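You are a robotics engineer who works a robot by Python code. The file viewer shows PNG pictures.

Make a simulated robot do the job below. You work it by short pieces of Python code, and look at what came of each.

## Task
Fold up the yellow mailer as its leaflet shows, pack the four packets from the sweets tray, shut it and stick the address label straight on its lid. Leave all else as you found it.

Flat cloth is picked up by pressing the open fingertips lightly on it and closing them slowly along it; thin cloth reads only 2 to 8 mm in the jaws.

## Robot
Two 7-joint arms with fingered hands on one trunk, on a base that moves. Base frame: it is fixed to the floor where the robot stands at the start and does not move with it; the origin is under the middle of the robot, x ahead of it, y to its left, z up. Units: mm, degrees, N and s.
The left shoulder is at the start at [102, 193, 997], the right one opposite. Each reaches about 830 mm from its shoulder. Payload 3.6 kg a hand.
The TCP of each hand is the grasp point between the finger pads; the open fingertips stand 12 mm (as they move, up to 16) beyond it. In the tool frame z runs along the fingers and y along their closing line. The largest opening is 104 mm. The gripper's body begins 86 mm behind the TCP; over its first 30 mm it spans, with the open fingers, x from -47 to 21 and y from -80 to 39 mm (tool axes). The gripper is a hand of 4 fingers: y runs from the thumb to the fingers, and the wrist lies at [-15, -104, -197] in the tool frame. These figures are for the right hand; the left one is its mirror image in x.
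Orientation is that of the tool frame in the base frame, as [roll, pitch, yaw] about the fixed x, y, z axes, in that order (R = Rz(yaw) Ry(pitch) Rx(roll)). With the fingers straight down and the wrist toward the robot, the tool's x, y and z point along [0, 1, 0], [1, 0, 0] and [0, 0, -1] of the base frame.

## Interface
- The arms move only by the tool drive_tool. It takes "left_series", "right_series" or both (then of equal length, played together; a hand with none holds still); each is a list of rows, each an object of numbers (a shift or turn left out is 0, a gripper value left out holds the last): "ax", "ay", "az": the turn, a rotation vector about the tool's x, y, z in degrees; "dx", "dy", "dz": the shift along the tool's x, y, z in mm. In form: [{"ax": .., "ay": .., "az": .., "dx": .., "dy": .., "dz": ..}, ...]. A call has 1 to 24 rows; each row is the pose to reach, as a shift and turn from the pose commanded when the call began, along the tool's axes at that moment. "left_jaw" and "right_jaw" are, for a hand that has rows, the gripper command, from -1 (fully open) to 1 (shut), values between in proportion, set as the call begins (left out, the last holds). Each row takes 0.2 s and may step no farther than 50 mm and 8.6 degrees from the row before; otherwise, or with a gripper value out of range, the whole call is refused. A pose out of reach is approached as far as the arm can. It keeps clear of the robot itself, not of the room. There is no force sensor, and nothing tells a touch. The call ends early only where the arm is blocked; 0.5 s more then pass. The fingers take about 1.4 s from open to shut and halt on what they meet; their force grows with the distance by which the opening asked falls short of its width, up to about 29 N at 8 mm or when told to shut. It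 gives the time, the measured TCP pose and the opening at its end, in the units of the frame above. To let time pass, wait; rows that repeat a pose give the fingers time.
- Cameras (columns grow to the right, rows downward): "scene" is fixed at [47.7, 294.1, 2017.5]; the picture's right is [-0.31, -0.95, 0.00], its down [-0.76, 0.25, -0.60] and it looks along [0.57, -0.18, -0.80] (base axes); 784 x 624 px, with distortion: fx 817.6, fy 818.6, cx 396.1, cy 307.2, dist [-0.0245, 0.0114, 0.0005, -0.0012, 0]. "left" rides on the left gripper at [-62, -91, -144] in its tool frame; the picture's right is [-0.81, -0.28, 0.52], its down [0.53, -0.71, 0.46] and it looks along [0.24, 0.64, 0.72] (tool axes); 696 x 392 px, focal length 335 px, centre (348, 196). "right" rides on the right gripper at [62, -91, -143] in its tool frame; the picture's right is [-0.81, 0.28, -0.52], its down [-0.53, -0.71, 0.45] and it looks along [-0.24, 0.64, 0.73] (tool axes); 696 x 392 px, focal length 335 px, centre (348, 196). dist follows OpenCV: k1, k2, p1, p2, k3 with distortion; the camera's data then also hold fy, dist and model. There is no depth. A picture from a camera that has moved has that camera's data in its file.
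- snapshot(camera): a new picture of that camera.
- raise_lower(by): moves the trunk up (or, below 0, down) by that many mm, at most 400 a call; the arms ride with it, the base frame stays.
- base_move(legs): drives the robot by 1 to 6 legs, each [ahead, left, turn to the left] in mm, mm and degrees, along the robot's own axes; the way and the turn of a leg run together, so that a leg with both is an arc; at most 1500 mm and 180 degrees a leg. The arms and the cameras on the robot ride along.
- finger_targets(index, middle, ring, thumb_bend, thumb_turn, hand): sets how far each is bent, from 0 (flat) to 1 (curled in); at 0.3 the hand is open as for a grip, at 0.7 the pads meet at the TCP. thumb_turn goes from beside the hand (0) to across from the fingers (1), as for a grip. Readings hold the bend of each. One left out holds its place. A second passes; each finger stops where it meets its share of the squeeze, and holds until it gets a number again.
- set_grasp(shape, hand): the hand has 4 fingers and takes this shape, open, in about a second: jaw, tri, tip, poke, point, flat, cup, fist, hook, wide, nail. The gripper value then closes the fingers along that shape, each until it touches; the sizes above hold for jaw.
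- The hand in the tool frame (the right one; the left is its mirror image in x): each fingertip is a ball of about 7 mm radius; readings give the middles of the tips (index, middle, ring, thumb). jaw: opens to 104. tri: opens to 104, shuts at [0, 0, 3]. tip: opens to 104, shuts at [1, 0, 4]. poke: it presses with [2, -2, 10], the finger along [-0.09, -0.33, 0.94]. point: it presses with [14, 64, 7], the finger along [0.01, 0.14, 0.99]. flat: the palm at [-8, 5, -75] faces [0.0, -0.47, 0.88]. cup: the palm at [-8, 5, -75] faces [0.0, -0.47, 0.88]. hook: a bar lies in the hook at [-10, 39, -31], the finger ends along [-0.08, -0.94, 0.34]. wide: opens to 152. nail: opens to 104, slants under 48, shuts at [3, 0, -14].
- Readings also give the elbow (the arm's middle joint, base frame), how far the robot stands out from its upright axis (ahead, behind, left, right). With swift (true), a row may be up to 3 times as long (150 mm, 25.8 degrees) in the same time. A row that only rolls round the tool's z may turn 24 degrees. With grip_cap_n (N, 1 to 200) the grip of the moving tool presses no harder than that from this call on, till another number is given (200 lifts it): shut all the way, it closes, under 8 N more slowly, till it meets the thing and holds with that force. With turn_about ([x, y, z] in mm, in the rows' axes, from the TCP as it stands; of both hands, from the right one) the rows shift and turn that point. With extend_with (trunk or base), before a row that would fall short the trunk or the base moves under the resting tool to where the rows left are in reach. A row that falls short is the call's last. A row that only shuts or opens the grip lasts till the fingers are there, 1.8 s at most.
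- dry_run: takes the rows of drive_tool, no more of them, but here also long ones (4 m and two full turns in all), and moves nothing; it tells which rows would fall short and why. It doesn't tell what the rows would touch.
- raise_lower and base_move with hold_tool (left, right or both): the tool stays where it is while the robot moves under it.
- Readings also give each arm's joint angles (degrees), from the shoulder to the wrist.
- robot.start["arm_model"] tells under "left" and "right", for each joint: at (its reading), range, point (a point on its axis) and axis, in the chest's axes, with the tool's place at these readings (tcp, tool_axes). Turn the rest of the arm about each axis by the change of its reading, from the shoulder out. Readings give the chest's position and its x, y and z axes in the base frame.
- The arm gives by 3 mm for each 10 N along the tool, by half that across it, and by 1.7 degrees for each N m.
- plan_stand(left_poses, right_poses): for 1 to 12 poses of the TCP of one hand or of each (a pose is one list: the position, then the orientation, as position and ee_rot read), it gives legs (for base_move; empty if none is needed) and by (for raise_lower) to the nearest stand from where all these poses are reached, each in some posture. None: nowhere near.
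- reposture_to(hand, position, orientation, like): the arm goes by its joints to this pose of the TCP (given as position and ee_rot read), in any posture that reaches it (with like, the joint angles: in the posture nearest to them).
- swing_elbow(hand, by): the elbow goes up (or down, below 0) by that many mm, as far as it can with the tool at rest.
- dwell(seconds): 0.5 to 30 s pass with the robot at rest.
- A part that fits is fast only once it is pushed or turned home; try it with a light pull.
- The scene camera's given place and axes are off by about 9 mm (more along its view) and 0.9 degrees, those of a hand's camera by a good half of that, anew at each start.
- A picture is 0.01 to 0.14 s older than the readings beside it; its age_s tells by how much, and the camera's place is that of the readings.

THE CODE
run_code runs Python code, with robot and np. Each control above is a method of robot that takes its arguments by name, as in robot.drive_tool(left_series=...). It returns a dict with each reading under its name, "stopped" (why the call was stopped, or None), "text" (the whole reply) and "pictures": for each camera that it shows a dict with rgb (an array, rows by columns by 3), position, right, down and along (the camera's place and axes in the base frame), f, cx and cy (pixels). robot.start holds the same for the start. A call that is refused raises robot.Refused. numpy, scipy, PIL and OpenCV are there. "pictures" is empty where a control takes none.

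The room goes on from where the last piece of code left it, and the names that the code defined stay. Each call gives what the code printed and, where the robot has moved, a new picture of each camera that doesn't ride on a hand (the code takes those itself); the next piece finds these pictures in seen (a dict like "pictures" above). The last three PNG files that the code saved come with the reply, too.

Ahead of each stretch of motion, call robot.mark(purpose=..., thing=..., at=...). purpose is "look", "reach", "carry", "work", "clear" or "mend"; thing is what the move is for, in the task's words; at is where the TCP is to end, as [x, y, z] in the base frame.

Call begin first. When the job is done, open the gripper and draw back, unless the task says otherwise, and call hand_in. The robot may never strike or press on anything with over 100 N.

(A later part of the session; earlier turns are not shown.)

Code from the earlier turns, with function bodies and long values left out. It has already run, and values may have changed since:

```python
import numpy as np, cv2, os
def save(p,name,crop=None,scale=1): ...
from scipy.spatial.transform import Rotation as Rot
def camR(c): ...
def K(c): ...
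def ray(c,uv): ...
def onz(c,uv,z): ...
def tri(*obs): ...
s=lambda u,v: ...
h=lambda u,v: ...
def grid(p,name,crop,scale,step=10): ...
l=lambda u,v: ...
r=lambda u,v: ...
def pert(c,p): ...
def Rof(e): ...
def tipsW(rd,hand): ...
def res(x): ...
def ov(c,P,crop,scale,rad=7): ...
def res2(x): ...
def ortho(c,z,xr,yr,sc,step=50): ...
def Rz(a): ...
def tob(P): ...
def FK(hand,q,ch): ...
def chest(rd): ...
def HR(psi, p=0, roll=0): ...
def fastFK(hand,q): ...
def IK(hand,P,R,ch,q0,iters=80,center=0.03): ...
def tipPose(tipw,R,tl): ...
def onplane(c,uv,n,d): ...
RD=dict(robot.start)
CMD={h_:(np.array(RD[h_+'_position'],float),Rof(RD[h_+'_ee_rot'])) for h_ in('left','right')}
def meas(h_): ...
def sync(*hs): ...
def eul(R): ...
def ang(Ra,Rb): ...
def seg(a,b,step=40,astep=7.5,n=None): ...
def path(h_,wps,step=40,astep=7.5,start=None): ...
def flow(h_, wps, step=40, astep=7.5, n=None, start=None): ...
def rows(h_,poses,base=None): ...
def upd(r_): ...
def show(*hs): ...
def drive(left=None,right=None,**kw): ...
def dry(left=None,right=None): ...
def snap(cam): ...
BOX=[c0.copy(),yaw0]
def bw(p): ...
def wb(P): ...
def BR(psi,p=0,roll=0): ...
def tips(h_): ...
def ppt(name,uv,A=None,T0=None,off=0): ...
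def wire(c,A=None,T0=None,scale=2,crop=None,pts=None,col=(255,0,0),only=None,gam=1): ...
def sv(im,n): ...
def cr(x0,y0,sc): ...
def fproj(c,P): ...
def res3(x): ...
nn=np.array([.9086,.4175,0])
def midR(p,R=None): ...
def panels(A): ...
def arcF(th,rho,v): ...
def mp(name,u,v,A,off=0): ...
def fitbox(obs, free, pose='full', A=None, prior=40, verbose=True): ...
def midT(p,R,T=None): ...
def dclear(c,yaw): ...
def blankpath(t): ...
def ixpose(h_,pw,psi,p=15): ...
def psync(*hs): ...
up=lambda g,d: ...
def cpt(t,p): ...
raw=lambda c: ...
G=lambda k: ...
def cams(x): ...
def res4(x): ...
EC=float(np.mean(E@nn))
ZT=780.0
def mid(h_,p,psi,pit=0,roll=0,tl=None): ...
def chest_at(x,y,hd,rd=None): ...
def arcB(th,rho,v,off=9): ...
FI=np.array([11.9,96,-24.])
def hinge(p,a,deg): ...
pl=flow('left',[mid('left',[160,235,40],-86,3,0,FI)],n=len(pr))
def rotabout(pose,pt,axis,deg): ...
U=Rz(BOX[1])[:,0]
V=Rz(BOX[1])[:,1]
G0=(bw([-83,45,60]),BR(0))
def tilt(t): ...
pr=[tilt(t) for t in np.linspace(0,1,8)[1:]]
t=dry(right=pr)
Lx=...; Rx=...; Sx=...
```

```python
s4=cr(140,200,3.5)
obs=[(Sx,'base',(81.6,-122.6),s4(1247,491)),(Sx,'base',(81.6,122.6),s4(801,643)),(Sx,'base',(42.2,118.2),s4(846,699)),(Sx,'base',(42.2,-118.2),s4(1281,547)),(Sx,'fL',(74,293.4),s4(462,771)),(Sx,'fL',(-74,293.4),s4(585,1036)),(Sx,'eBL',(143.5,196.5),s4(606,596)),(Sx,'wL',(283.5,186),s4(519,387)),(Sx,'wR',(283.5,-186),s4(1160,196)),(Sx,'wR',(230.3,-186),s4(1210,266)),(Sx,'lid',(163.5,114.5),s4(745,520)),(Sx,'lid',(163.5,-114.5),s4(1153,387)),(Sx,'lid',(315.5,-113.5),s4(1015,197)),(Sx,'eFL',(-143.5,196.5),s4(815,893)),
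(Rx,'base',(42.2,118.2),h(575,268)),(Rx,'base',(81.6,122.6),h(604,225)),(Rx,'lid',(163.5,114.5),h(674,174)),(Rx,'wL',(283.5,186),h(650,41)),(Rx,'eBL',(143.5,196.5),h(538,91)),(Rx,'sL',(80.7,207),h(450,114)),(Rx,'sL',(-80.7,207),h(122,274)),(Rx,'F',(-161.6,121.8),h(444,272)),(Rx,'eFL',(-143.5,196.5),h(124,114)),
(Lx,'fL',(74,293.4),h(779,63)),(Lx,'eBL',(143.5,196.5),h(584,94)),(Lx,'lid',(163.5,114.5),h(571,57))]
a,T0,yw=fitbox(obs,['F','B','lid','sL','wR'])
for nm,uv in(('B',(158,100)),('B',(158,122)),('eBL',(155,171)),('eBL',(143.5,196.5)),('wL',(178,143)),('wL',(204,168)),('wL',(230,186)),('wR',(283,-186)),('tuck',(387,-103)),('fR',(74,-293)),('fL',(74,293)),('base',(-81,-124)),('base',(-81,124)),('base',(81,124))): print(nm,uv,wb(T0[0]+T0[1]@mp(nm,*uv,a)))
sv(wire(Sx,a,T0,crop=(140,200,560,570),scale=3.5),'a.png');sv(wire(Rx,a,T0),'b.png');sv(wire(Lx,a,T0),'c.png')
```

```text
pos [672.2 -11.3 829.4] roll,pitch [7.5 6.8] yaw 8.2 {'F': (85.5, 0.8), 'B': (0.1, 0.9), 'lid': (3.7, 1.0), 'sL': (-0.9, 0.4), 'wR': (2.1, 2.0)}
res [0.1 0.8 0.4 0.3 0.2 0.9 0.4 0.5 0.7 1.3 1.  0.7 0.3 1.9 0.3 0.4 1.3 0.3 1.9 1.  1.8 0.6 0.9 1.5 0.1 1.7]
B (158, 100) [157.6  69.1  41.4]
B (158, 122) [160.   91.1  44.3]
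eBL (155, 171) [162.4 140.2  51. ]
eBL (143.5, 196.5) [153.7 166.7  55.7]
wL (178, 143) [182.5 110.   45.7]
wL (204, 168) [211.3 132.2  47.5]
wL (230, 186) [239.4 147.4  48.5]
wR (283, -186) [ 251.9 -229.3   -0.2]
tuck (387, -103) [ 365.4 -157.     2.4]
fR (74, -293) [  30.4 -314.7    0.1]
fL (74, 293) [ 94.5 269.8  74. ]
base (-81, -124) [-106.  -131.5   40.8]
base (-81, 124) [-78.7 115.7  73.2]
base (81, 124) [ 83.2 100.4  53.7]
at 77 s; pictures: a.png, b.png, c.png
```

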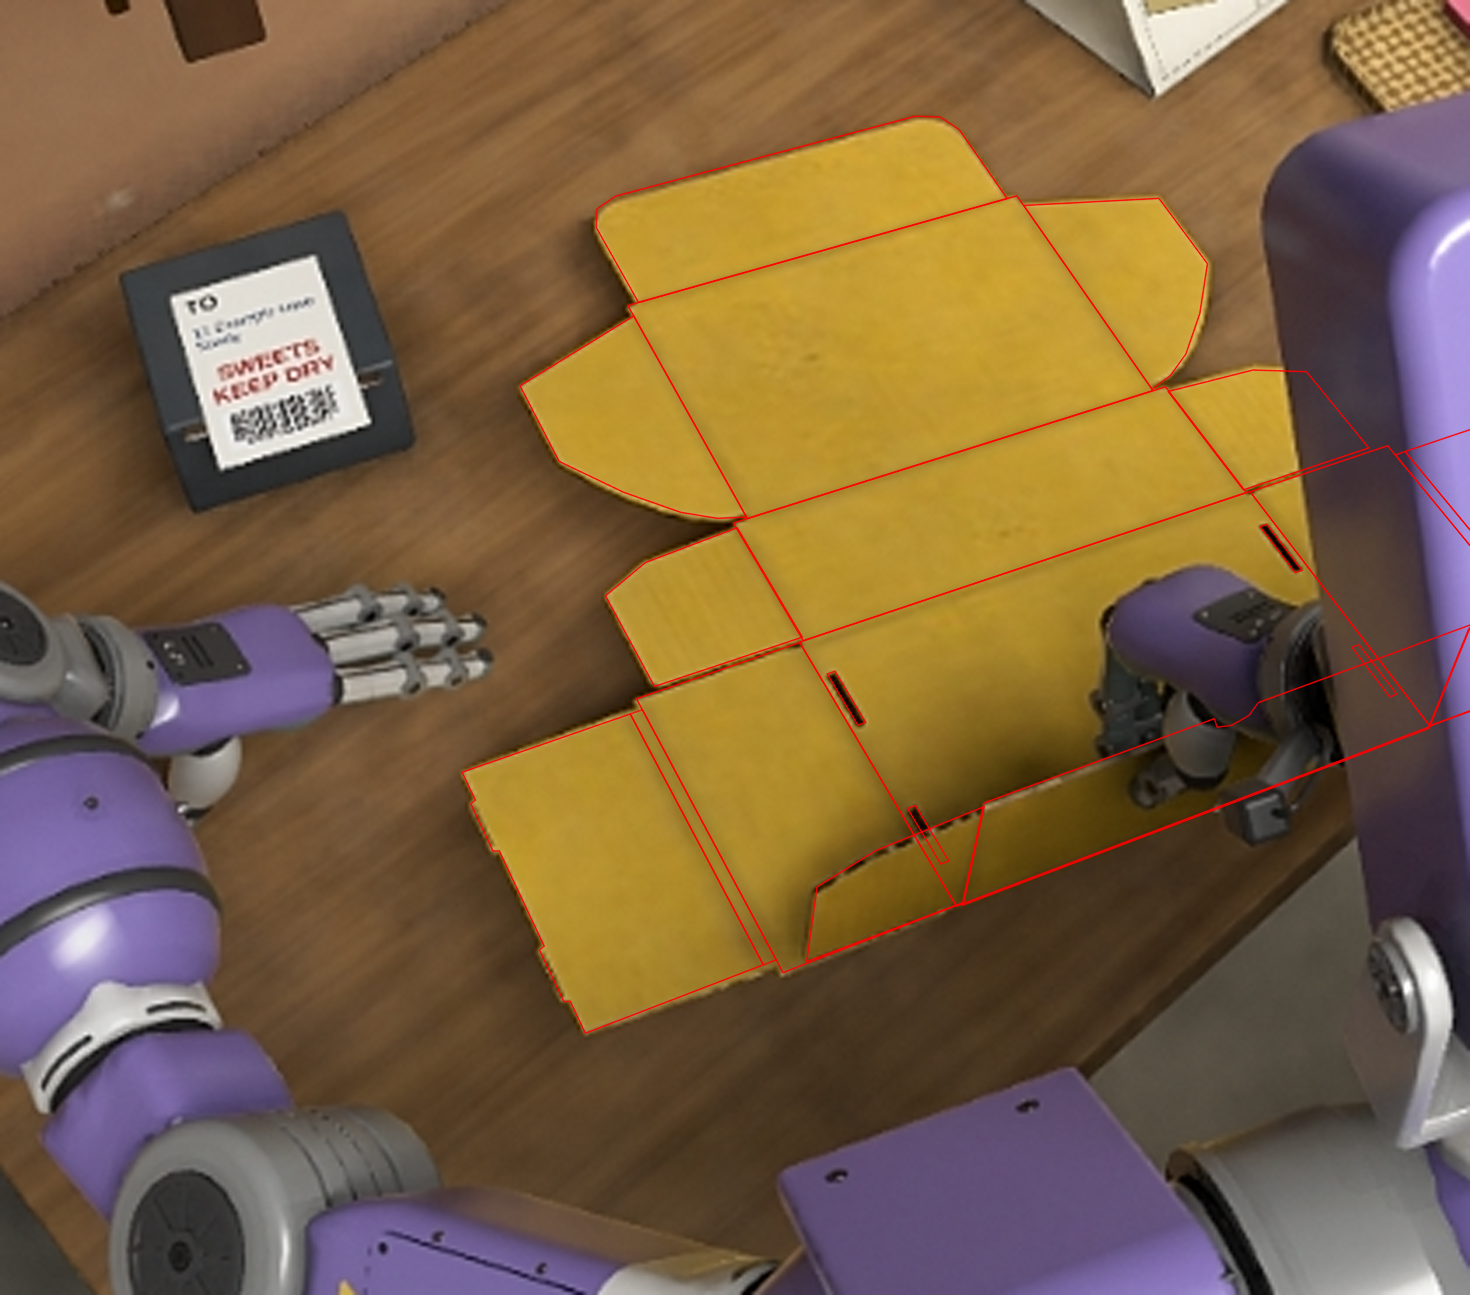

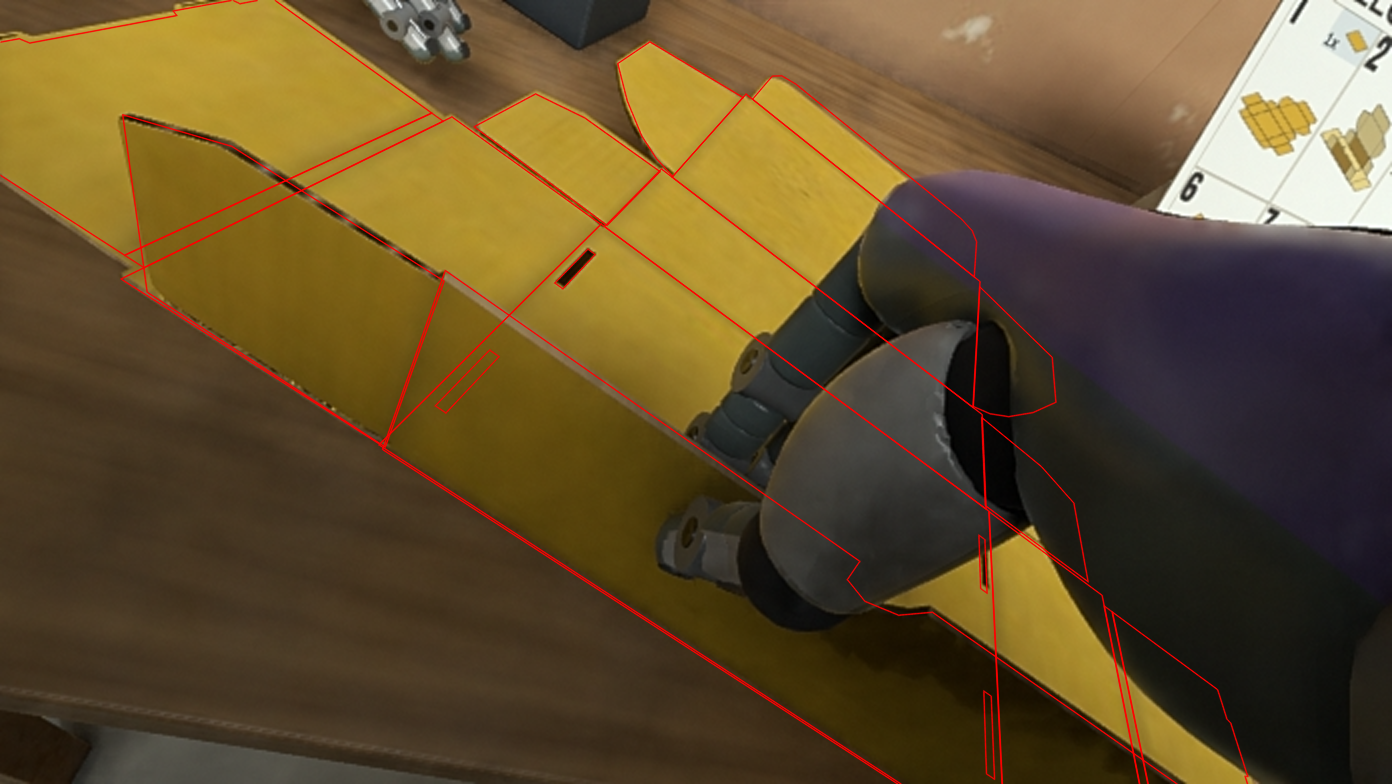

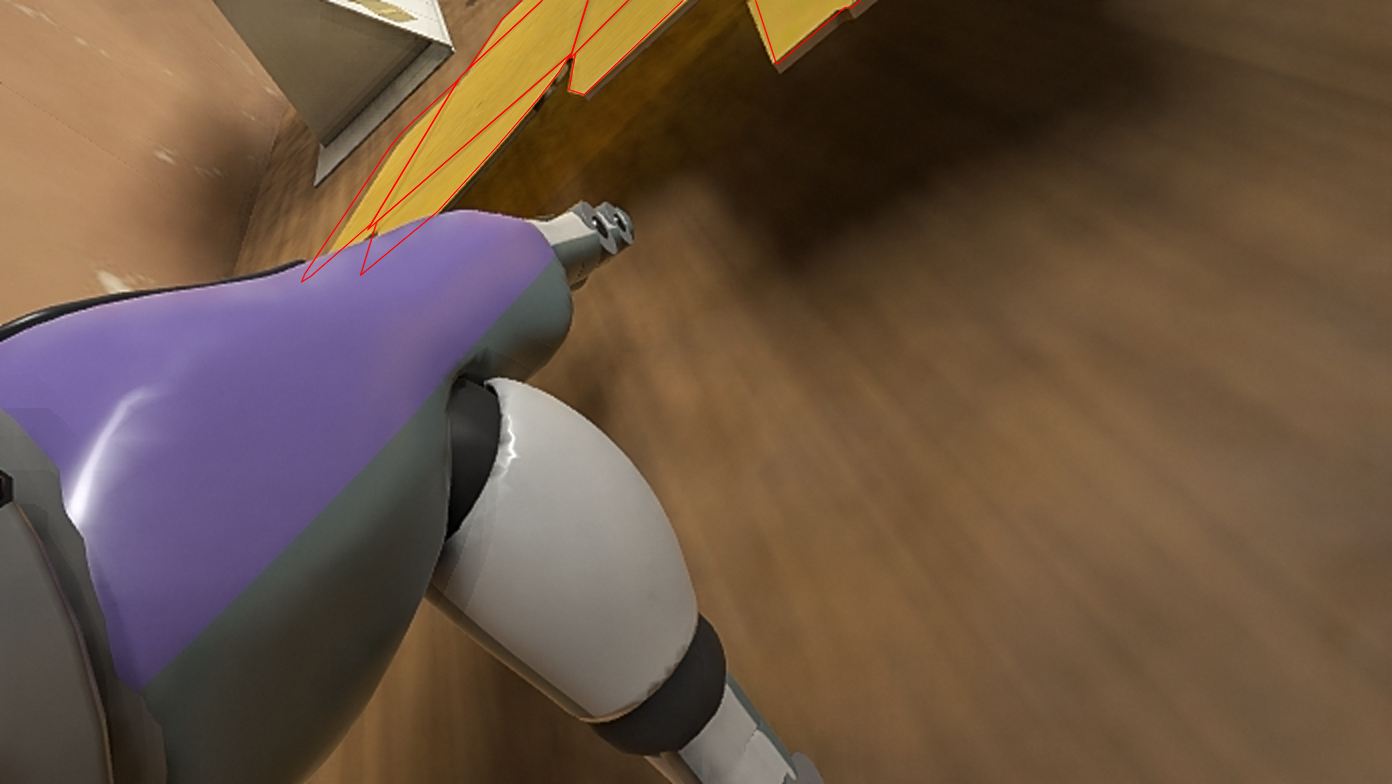

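```python
Tl=T0;al=a
pin=(meas('right')[0]-Tl[0])@Tl[1];print('pinch in blank',pin)
FI=np.array([11.1,98.6,-25.7]);FIL=FI*[-1,1,1]
tgt=Tl[0]+Tl[1]@mp('B',156,104,al)+12*U-6*V;tgt[2]=ZT+13
RL=HR(-80,-3)
pre=tgt+np.array([-np.cos(np.radians(-80)),-np.sin(np.radians(-80)),0])*105;pre[2]=ZT+18
g=CMD['right'];g=rotabout((g[0]+12*U+[0,0,16],g[1]),g[0],U,3)
pl=flow('left',[tipPose(pre,RL,FIL),tipPose(tgt,RL,FIL)],step=14);pr=seg(CMD['right'],g,n=4)
print(len(pl),(pl[-1][0]+RL@np.array(RD['left_fingertips']).T.T[3]))
t=dry(left=pl,right=pr)
if 'every row is in reach' in t:
    robot.mark(purpose='reach',thing='back wall of the mailer',at=pl[-1][0].round().tolist())
    drive(left=pl,right=pr);show();print(RD['left_fingertips'],tips('left'))
    Sx=snap('scene');Rx=snap('right');Lx=snap('left')
    save(Sx,'a.png',(140,200,560,570),3.5);save(Rx,'b.png',None,2);save(Lx,'c.png',None,2)
```

```text
pinch in blank [-84.5  43.   58.4]
13 [805.4 287.9 783.7]
every row is in reach
left fingertips at the last pose, as now bent (base frame): [[827.0, 111.0, 793.0], [851.0, 108.0, 787.0], [871.0, 119.0, 791.0], [806.0, 287.0, 783.0]]
right fingertips at the last pose, as now bent (base frame): [[605.0, 22.0, 915.0], [608.0, 6.0, 911.0], [610.0, -12.0, 911.0], [594.0, 14.0, 916.0]]
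left pos [823.8 211.2 774.1] dev [ 3.1 -0.4  1.6] rotdev [0.2 0.3 0.5] w 165.6 q [ 87.  24. -36.  46.  75. -84. -77.] elbow [532. 306. 983.]
right pos [603.6  15.7 916.6] dev [ 0.8  0.3 -2.4] rotdev [ 0.1  0.3 -0.2] w 0.0 q [ 94.  34. -70. 142.  40. -94.  87.] elbow [ 548. -344. 1014.]
[[-12.0, 99.9, -29.9], [11.1, 106.7, -19.8], [32.3, 98.7, -23.8], [1.4, -77.8, -7.9]] [[830.6 109.3 798.3]
 [854.4 107.4 787.7]
 [873.9 118.9 792. ]
 [811.2 287.4 786.5]]
at 80 s; pictures: scene, a.png, b.png, c.png
```

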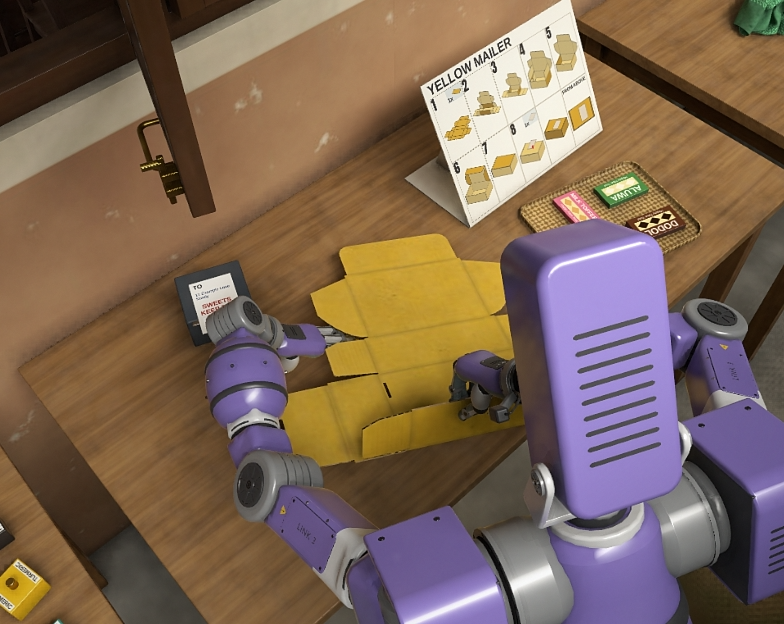

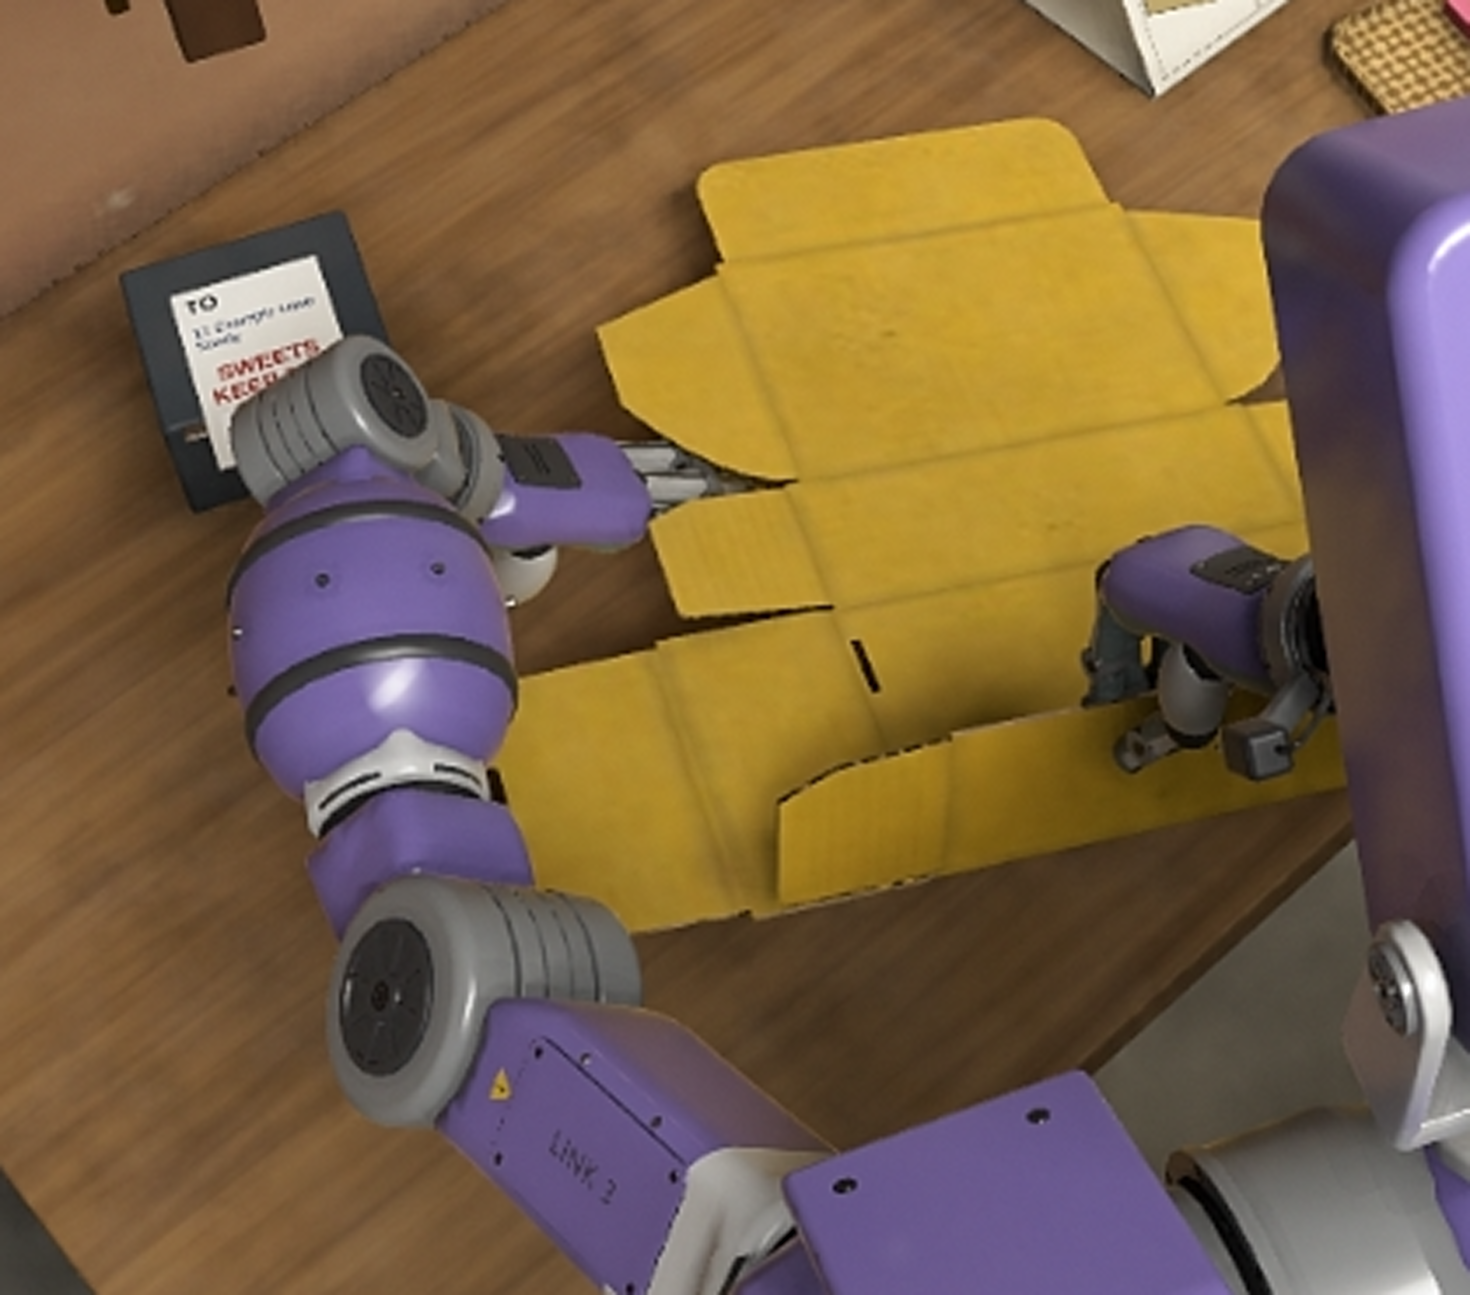

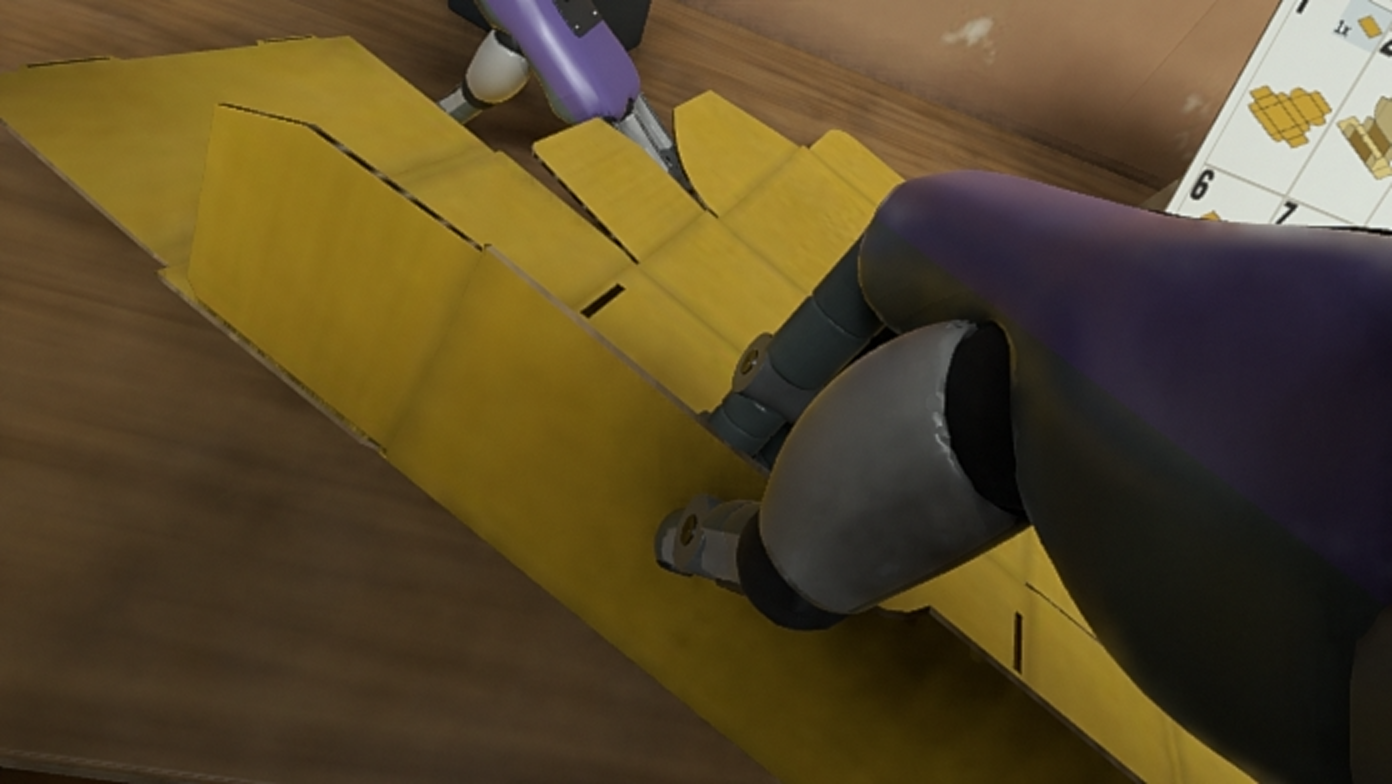

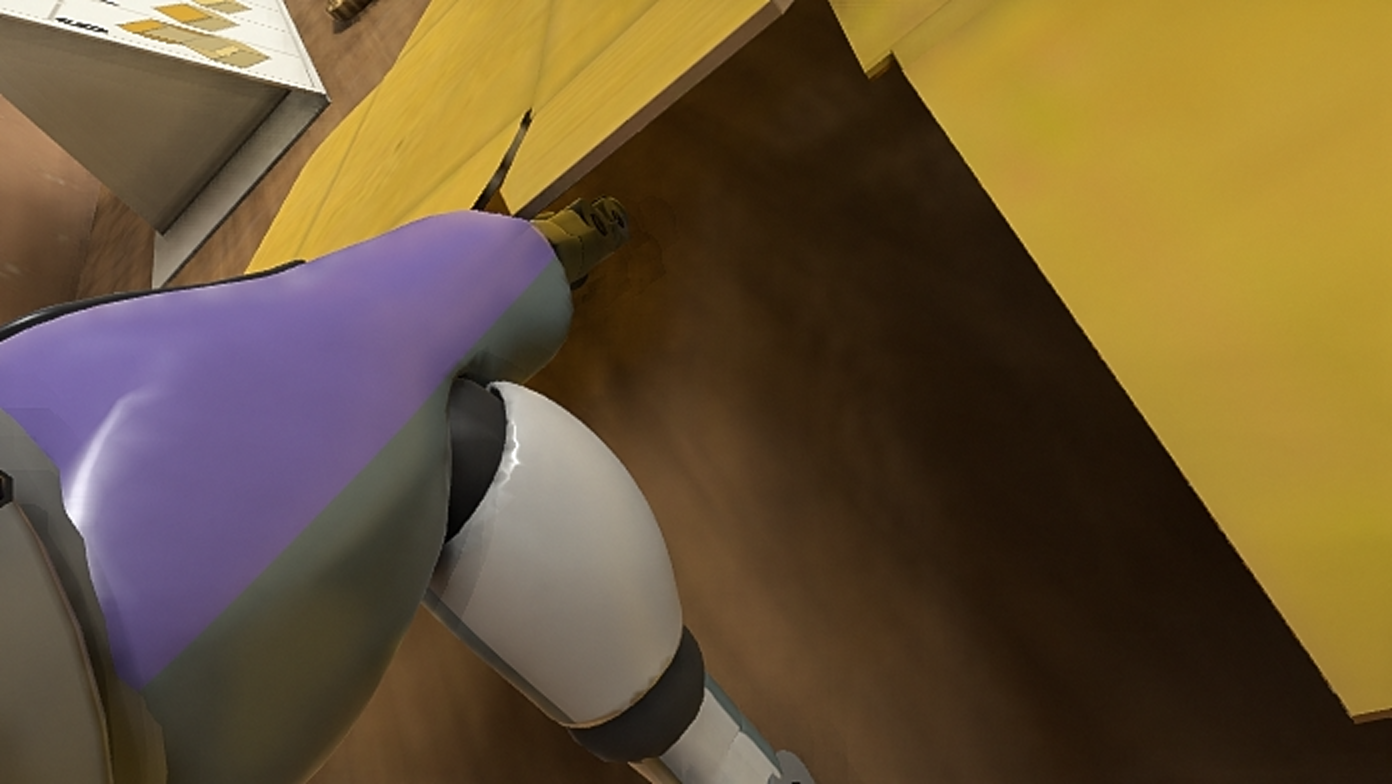

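```python
obs=[(Sx,'base',(81.6,122.6),s4(832,606)),(Sx,'base',(42.2,118.2),s4(866,666)),(Sx,'sL',(80.7,207),s4(655,643)),(Sx,'eBL',(143.5,196.5),s4(648,527)),(Sx,'wL',(283.5,186),s4(596,327)),(Sx,'wL',(230.3,186),s4(618,404)),(Sx,'lid',(163.5,114.5),s4(797,481)),(Sx,'lid',(163.5,-114.5),s4(1227,404)),(Sx,'lid',(315.5,-113.5),s4(1120,203)),(Sx,'lid',(315.5,113.5),s4(715,264)),(Sx,'eFL',(-143.5,196.5),s4(779,801)),(Sx,'F',(-161.6,121.8),s4(950,735)),
(Rx,'base',(42.2,118.2),h(603,300)),(Rx,'base',(81.6,122.6),h(637,262)),(Rx,'lid',(163.5,114.5),h(718,217)),(Rx,'wL',(283.5,186),h(711,90)),(Rx,'eBL',(143.5,196.5),h(598,117)),(Rx,'sL',(80.7,207),h(500,151)),(Rx,'sL',(-80.7,207),h(159,270)),(Rx,'F',(-161.6,121.8),h(489,244)),(Rx,'eFL',(-143.5,196.5),h(222,103)),(Rx,'fL',(74,293.4),h(350,37)),(Rx,'base',(42.2,-118.2),h(1018,642)),
(Lx,'fL',(74,293.4),h(1354,716)),(Lx,'sL',(80.7,207),h(868,72)),(Lx,'lid',(163.5,114.5),h(530,110))]
a,T0,yw=fitbox(obs,['F','B','lid','sL','eBL','wL'],A=al);Tl=T0;al=a
for nm,uv in(('B',(158,100)),('B',(158,122)),('eBL',(155,171)),('eBL',(143.5,196.5)),('wL',(178,143)),('wL',(204,168)),('wR',(283,-186)),('tuck',(387,-103)),('fR',(74,-293)),('fL',(74,293)),('base',(-81,-124)),('base',(-81,124)),('base',(81,124))): p=T0[0]+T0[1]@mp(nm,*uv,a);print(nm,uv,p,round(p@nn-EC))
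print((tips('left')-T0[0])@T0[1],(meas('right')[0]-Tl[0])@Tl[1])
sv(wire(Sx,a,T0,crop=(140,200,560,570),scale=3.5,pts=tips('left')),'a.png')
```

```text
pos [663.5 -20.5 840.8] roll,pitch [ 7.7 10.2] yaw 0.38 {'F': (97.7, 0.7), 'B': (3.9, 0.7), 'lid': (0.8, 1.0), 'sL': (0.9, 0.5), 'eBL': (8.8, 1.1), 'wL': (1.3, 1.5)}
res [0.6 0.9 2.  2.  1.1 2.3 1.6 1.1 0.5 1.5 1.3 2.2 1.3 1.6 0.7 0.7 1.  1.4 2.1 0.2 1.2 1.3 0.2 1.7 1.1 0.3]
B (158, 100) [823.4  80.1 831.2] 285
B (158, 122) [823.7 102.1 834.1] 294
eBL (155, 171) [822.4 149.9 848.5] 313
eBL (143.5, 196.5) [811.7 174.6 857. ] 314
wL (178, 143) [844.3 123.  835.6] 322
wL (204, 168) [871.  147.9 837. ] 356
wR (283, -186) [ 944.5 -207.5  783.5] 275
tuck (387, -103) [1050.4 -124.4  782. ] 406
fR (74, -293) [ 732.1 -313.7  788.5] 37
fL (74, 293) [742.7 273.3 869.4] 292
base (-81, -124) [ 580.7 -145.3  838.7] -30
base (-81, 124) [585.  103.3 871.8] 78
base (81, 124) [746.3 104.3 842.9] 225
[[172.8 125.9 -29.4]
 [198.1 123.  -35.3]
 [216.6 135.3 -29.2]
 [156.9 300.5 -68. ]] [-72.1  44.8  58.6]
at 80 s; pictures: a.png
```

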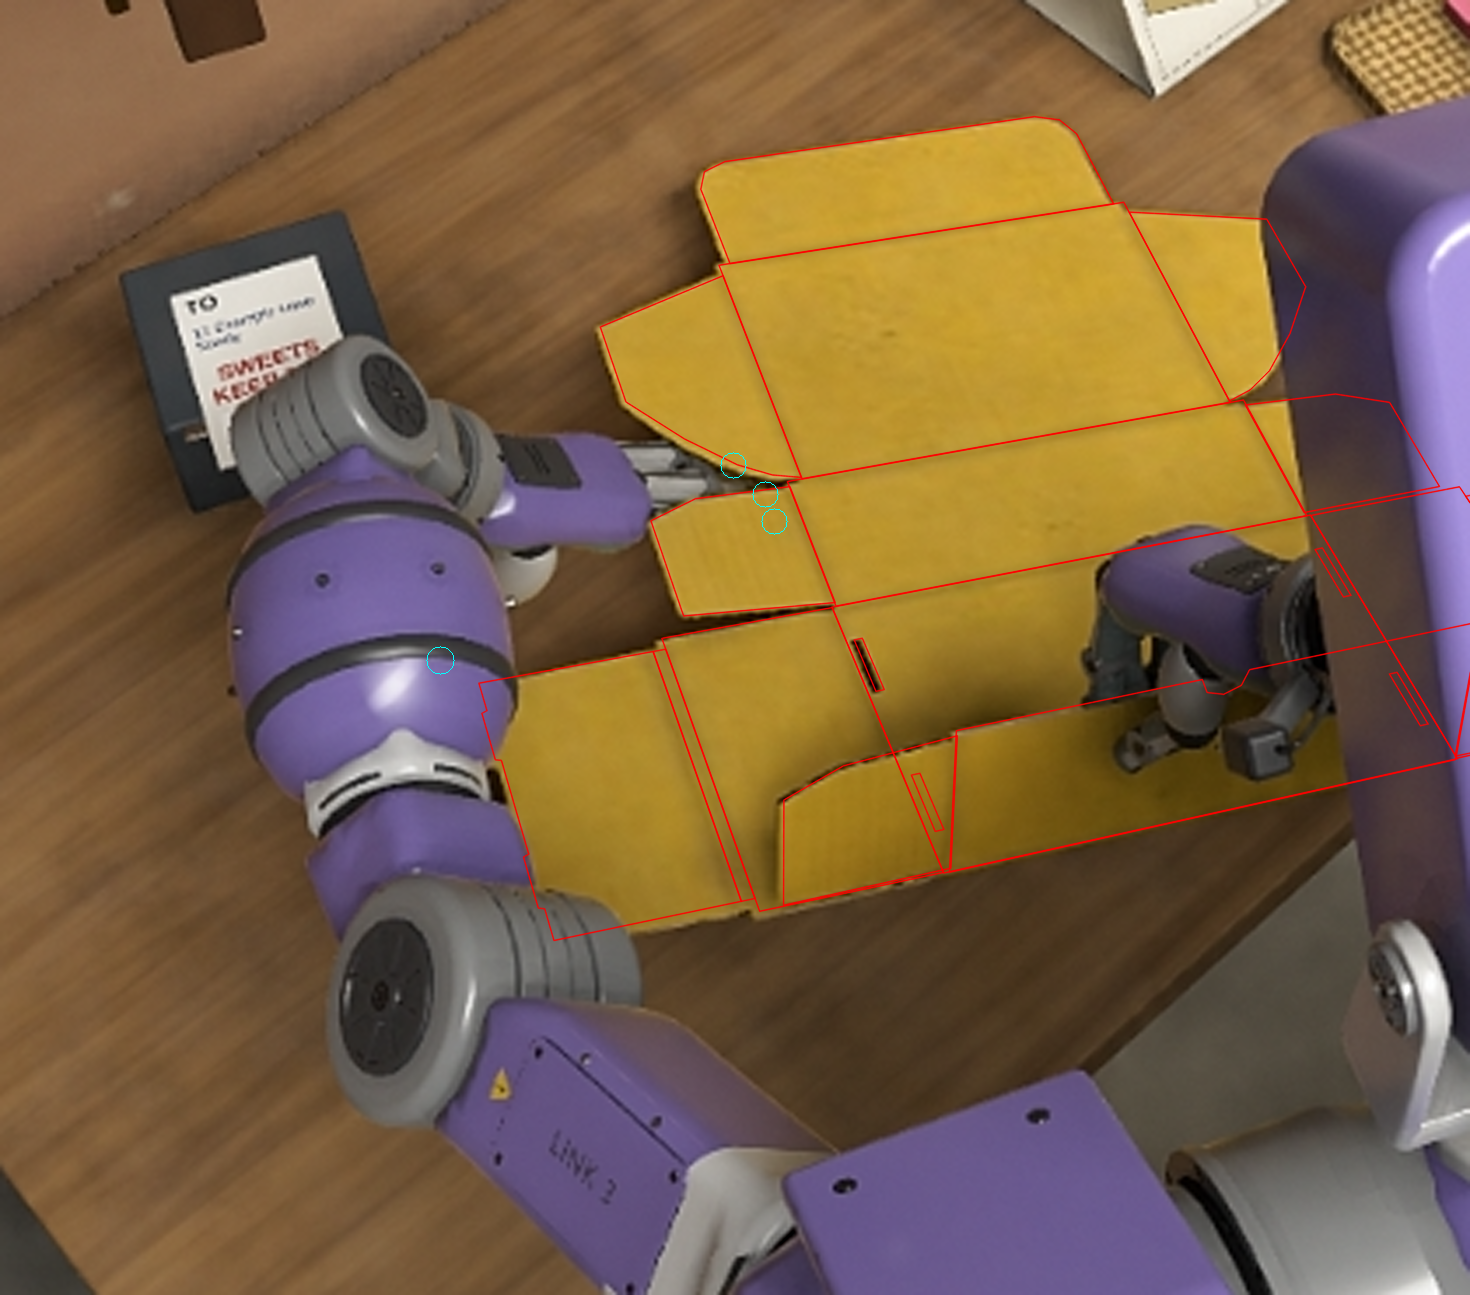

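```python
psync('left')
gR=(np.array([595,30,842.]),HR(3,0))
pr=seg(CMD['right'],gR,n=11)
pl=flow('left',[tipPose([833,110,ZT+20],HR(-87,-2),FIL)],n=5);pl+=seg(pl[-1],tipPose([833,102,ZT+26],HR(-87,0),FIL),n=6)
t=dry(left=pl,right=pr)
if 'every row is in reach' in t:
    robot.mark(purpose='work',thing='yellow mailer, lay it on the left fingers',at=gR[0].round().tolist())
    drive(left=pl,right=pr);show();print(RD['left_fingertips'],tips('left'),RD['right_fingertips'])
    Sx=snap('scene');Rx=snap('right');Lx=snap('left')
    save(Sx,'a.png',(140,200,560,570),3.5);save(Rx,'b.png',None,2);save(Lx,'c.png',None,2)
```

```text
every row is in reach
left fingertips at the last pose, as now bent (base frame): [[829.0, 101.0, 809.0], [853.0, 96.0, 799.0], [874.0, 105.0, 803.0], [834.0, 279.0, 787.0]]
right fingertips at the last pose, as now bent (base frame): [[599.0, 36.0, 837.0], [597.0, 20.0, 838.0], [596.0, 3.0, 842.0], [586.0, 30.0, 839.0]]
left pos [836.2 201.2 778.7] dev [-2.7  0.2 -1.6] rotdev [-0.1  0.2  0.1] w 160.8 q [ 96.  16. -36.  24.  76. -86. -94.] elbow [ 562.  270. 1025.]
right pos [595.4  29.8 841.4] dev [ 0.4 -0.2 -0.6] rotdev [-0. -0.  0.] w 0.0 q [  91.   19.  -85.  131.   26. -112.   95.] elbow [ 562. -266.  981.]
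[[-10.3, 99.1, -27.9], [11.1, 106.7, -19.8], [32.3, 97.9, -24.7], [21.6, -73.3, -8.8]] [[831.4 101.7 806.8]
 [853.1  95.3 798.6]
 [873.8 105.2 803.5]
 [853.8 275.6 787.3]] [[6.3, 3.1, 3.8], [-9.6, 0.9, 3.2], [-26.6, 0.7, 0.4], [0.5, -9.7, 2.2]]
at 83 s; pictures: scene, a.png, b.png, c.png
```

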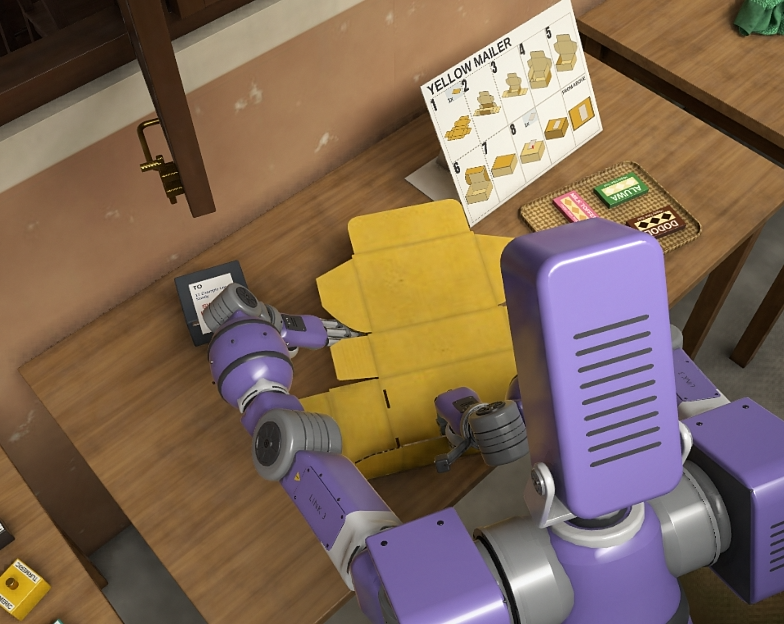

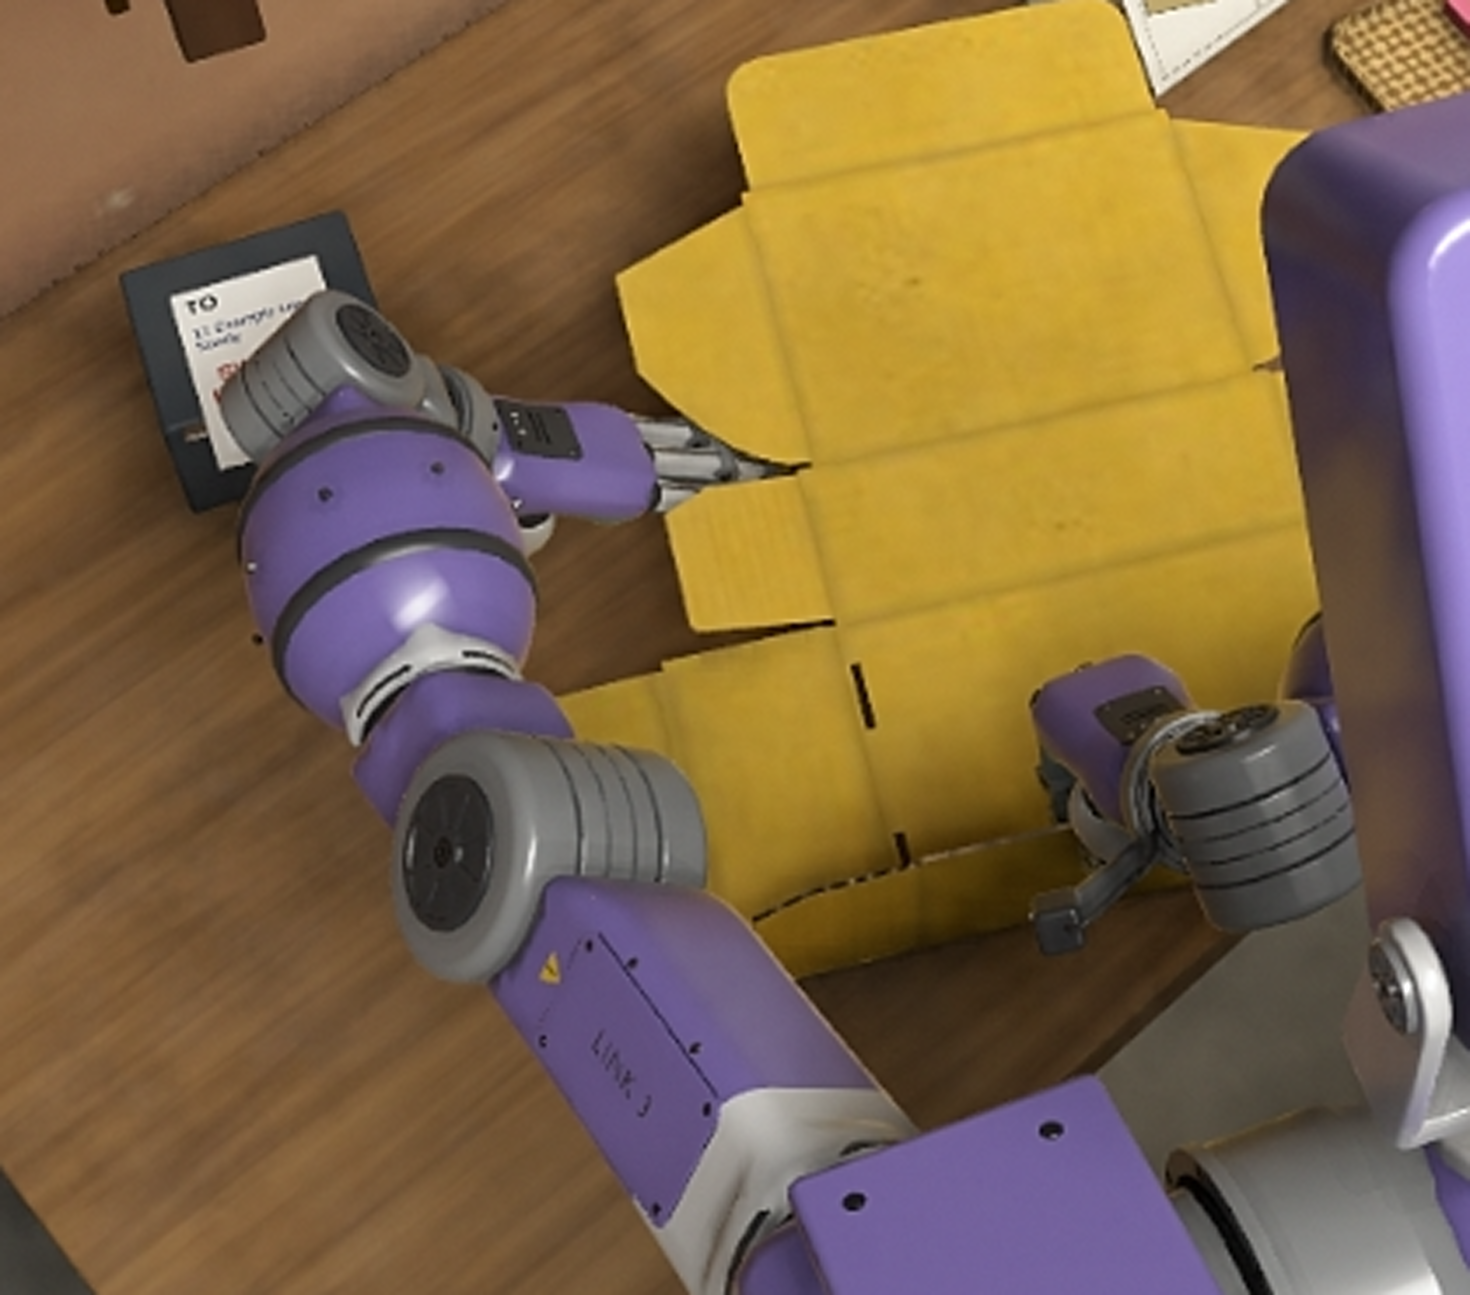

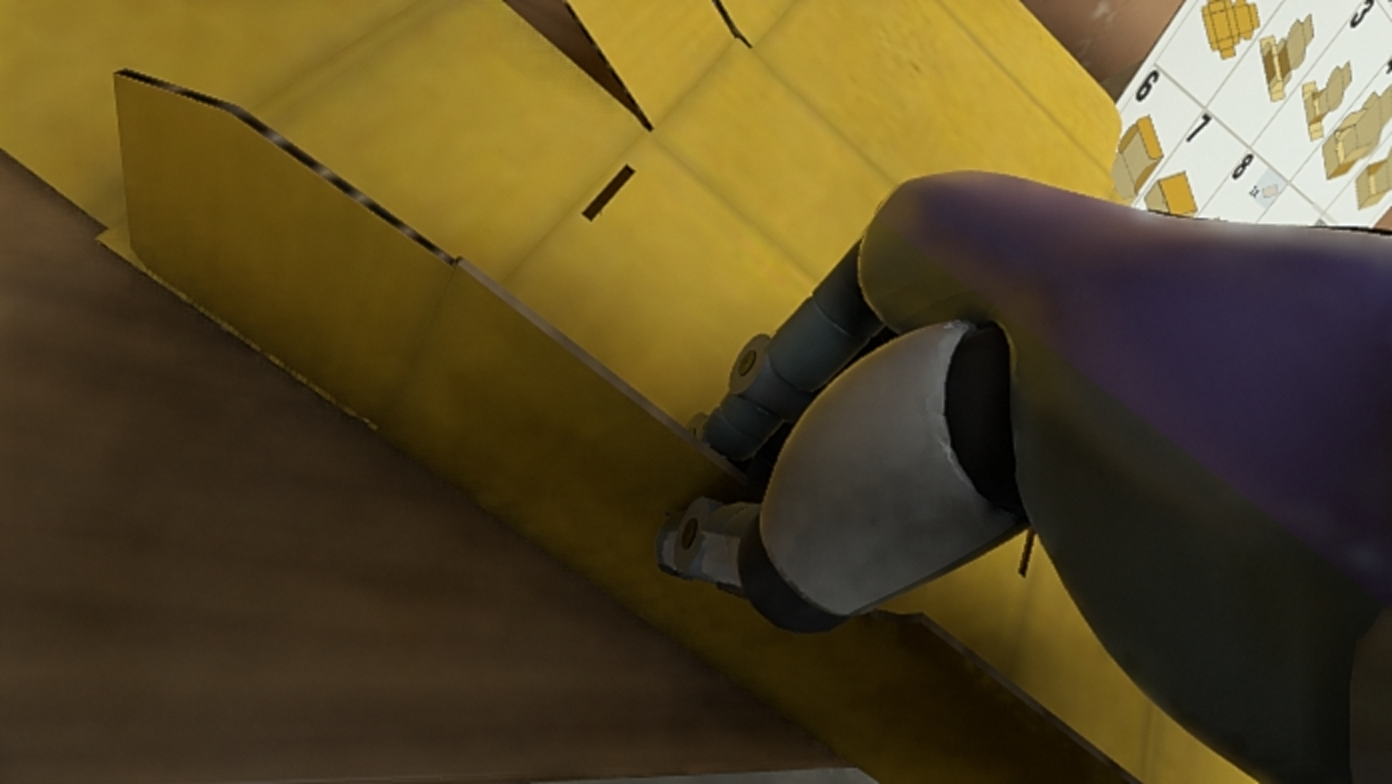

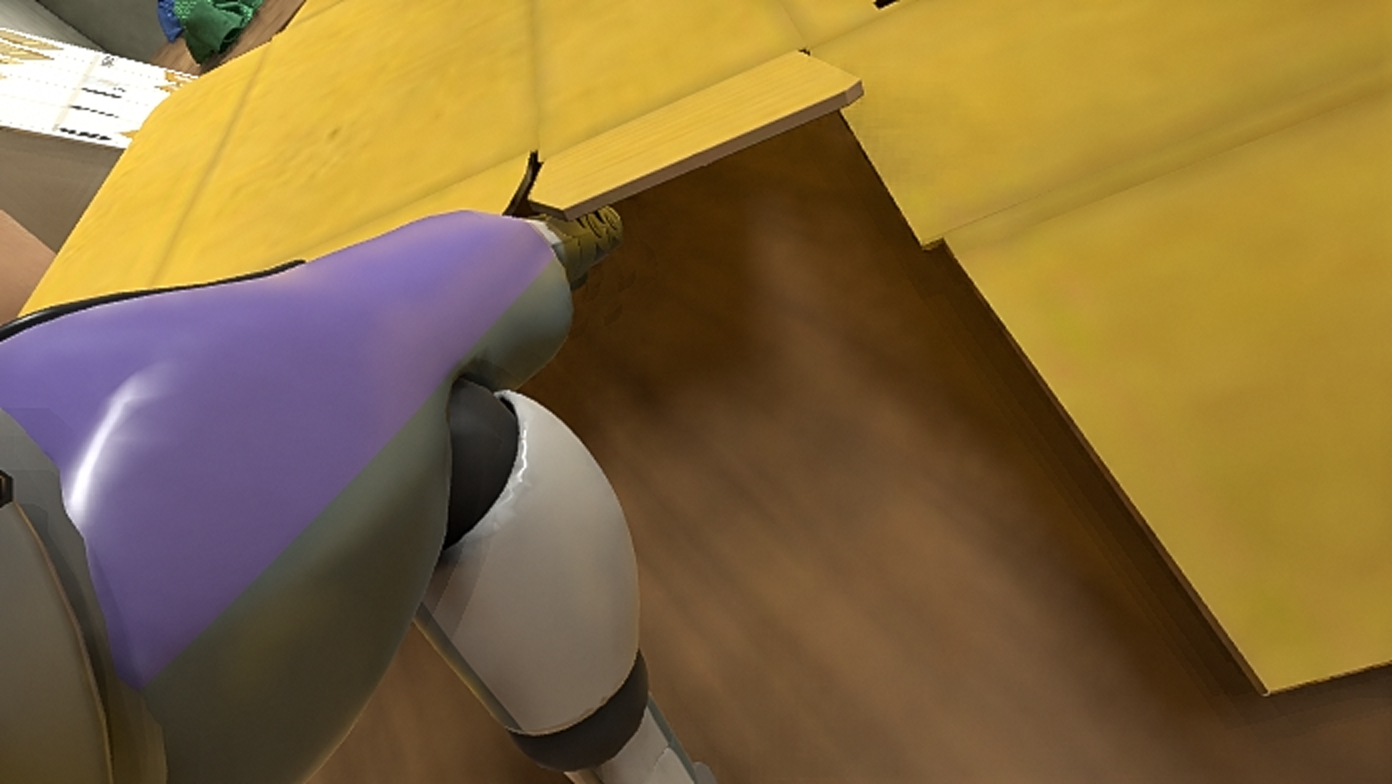

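```python
Sx=snap('scene');Rx=snap('right');Lx=snap('left')
save(Sx,'s.png',crop=(140,200,480,480),scale=3.5);save(Rx,'r.png',scale=2);save(Lx,'l.png',scale=2)
show()
print(RD.keys())
```

```text
left pos [836.2 201.2 778.7] dev [-2.7  0.2 -1.6] rotdev [-0.1  0.2  0.1] w 160.8 q [ 96.  16. -36.  24.  76. -86. -94.] elbow [ 562.  270. 1025.]
right pos [595.4  29.8 841.4] dev [ 0.4 -0.2 -0.6] rotdev [-0. -0.  0.] w 0.0 q [  91.   19.  -85.  131.   26. -112.   95.] elbow [ 562. -266.  981.]
dict_keys(['stopped', 'text', 'time', 'left_position', 'left_ee_rot', 'left_gripper_width', 'left_shape', 'left_bend', 'left_fingertips', 'left_joint angles', 'left_elbow', 'right_position', 'right_ee_rot', 'right_gripper_width', 'right_shape', 'right_bend', 'right_fingertips', 'right_joint angles', 'right_elbow', 'trunk travel left (down, up)', 'robot x, y, heading', 'stands out', 'chest position', 'chest axes', 'pictures', 'arm_model', "left joints allow a turn about the tool's z of", "right joints allow a turn about the tool's z of"])
at 83 s; pictures: s.png, r.png, l.png
```

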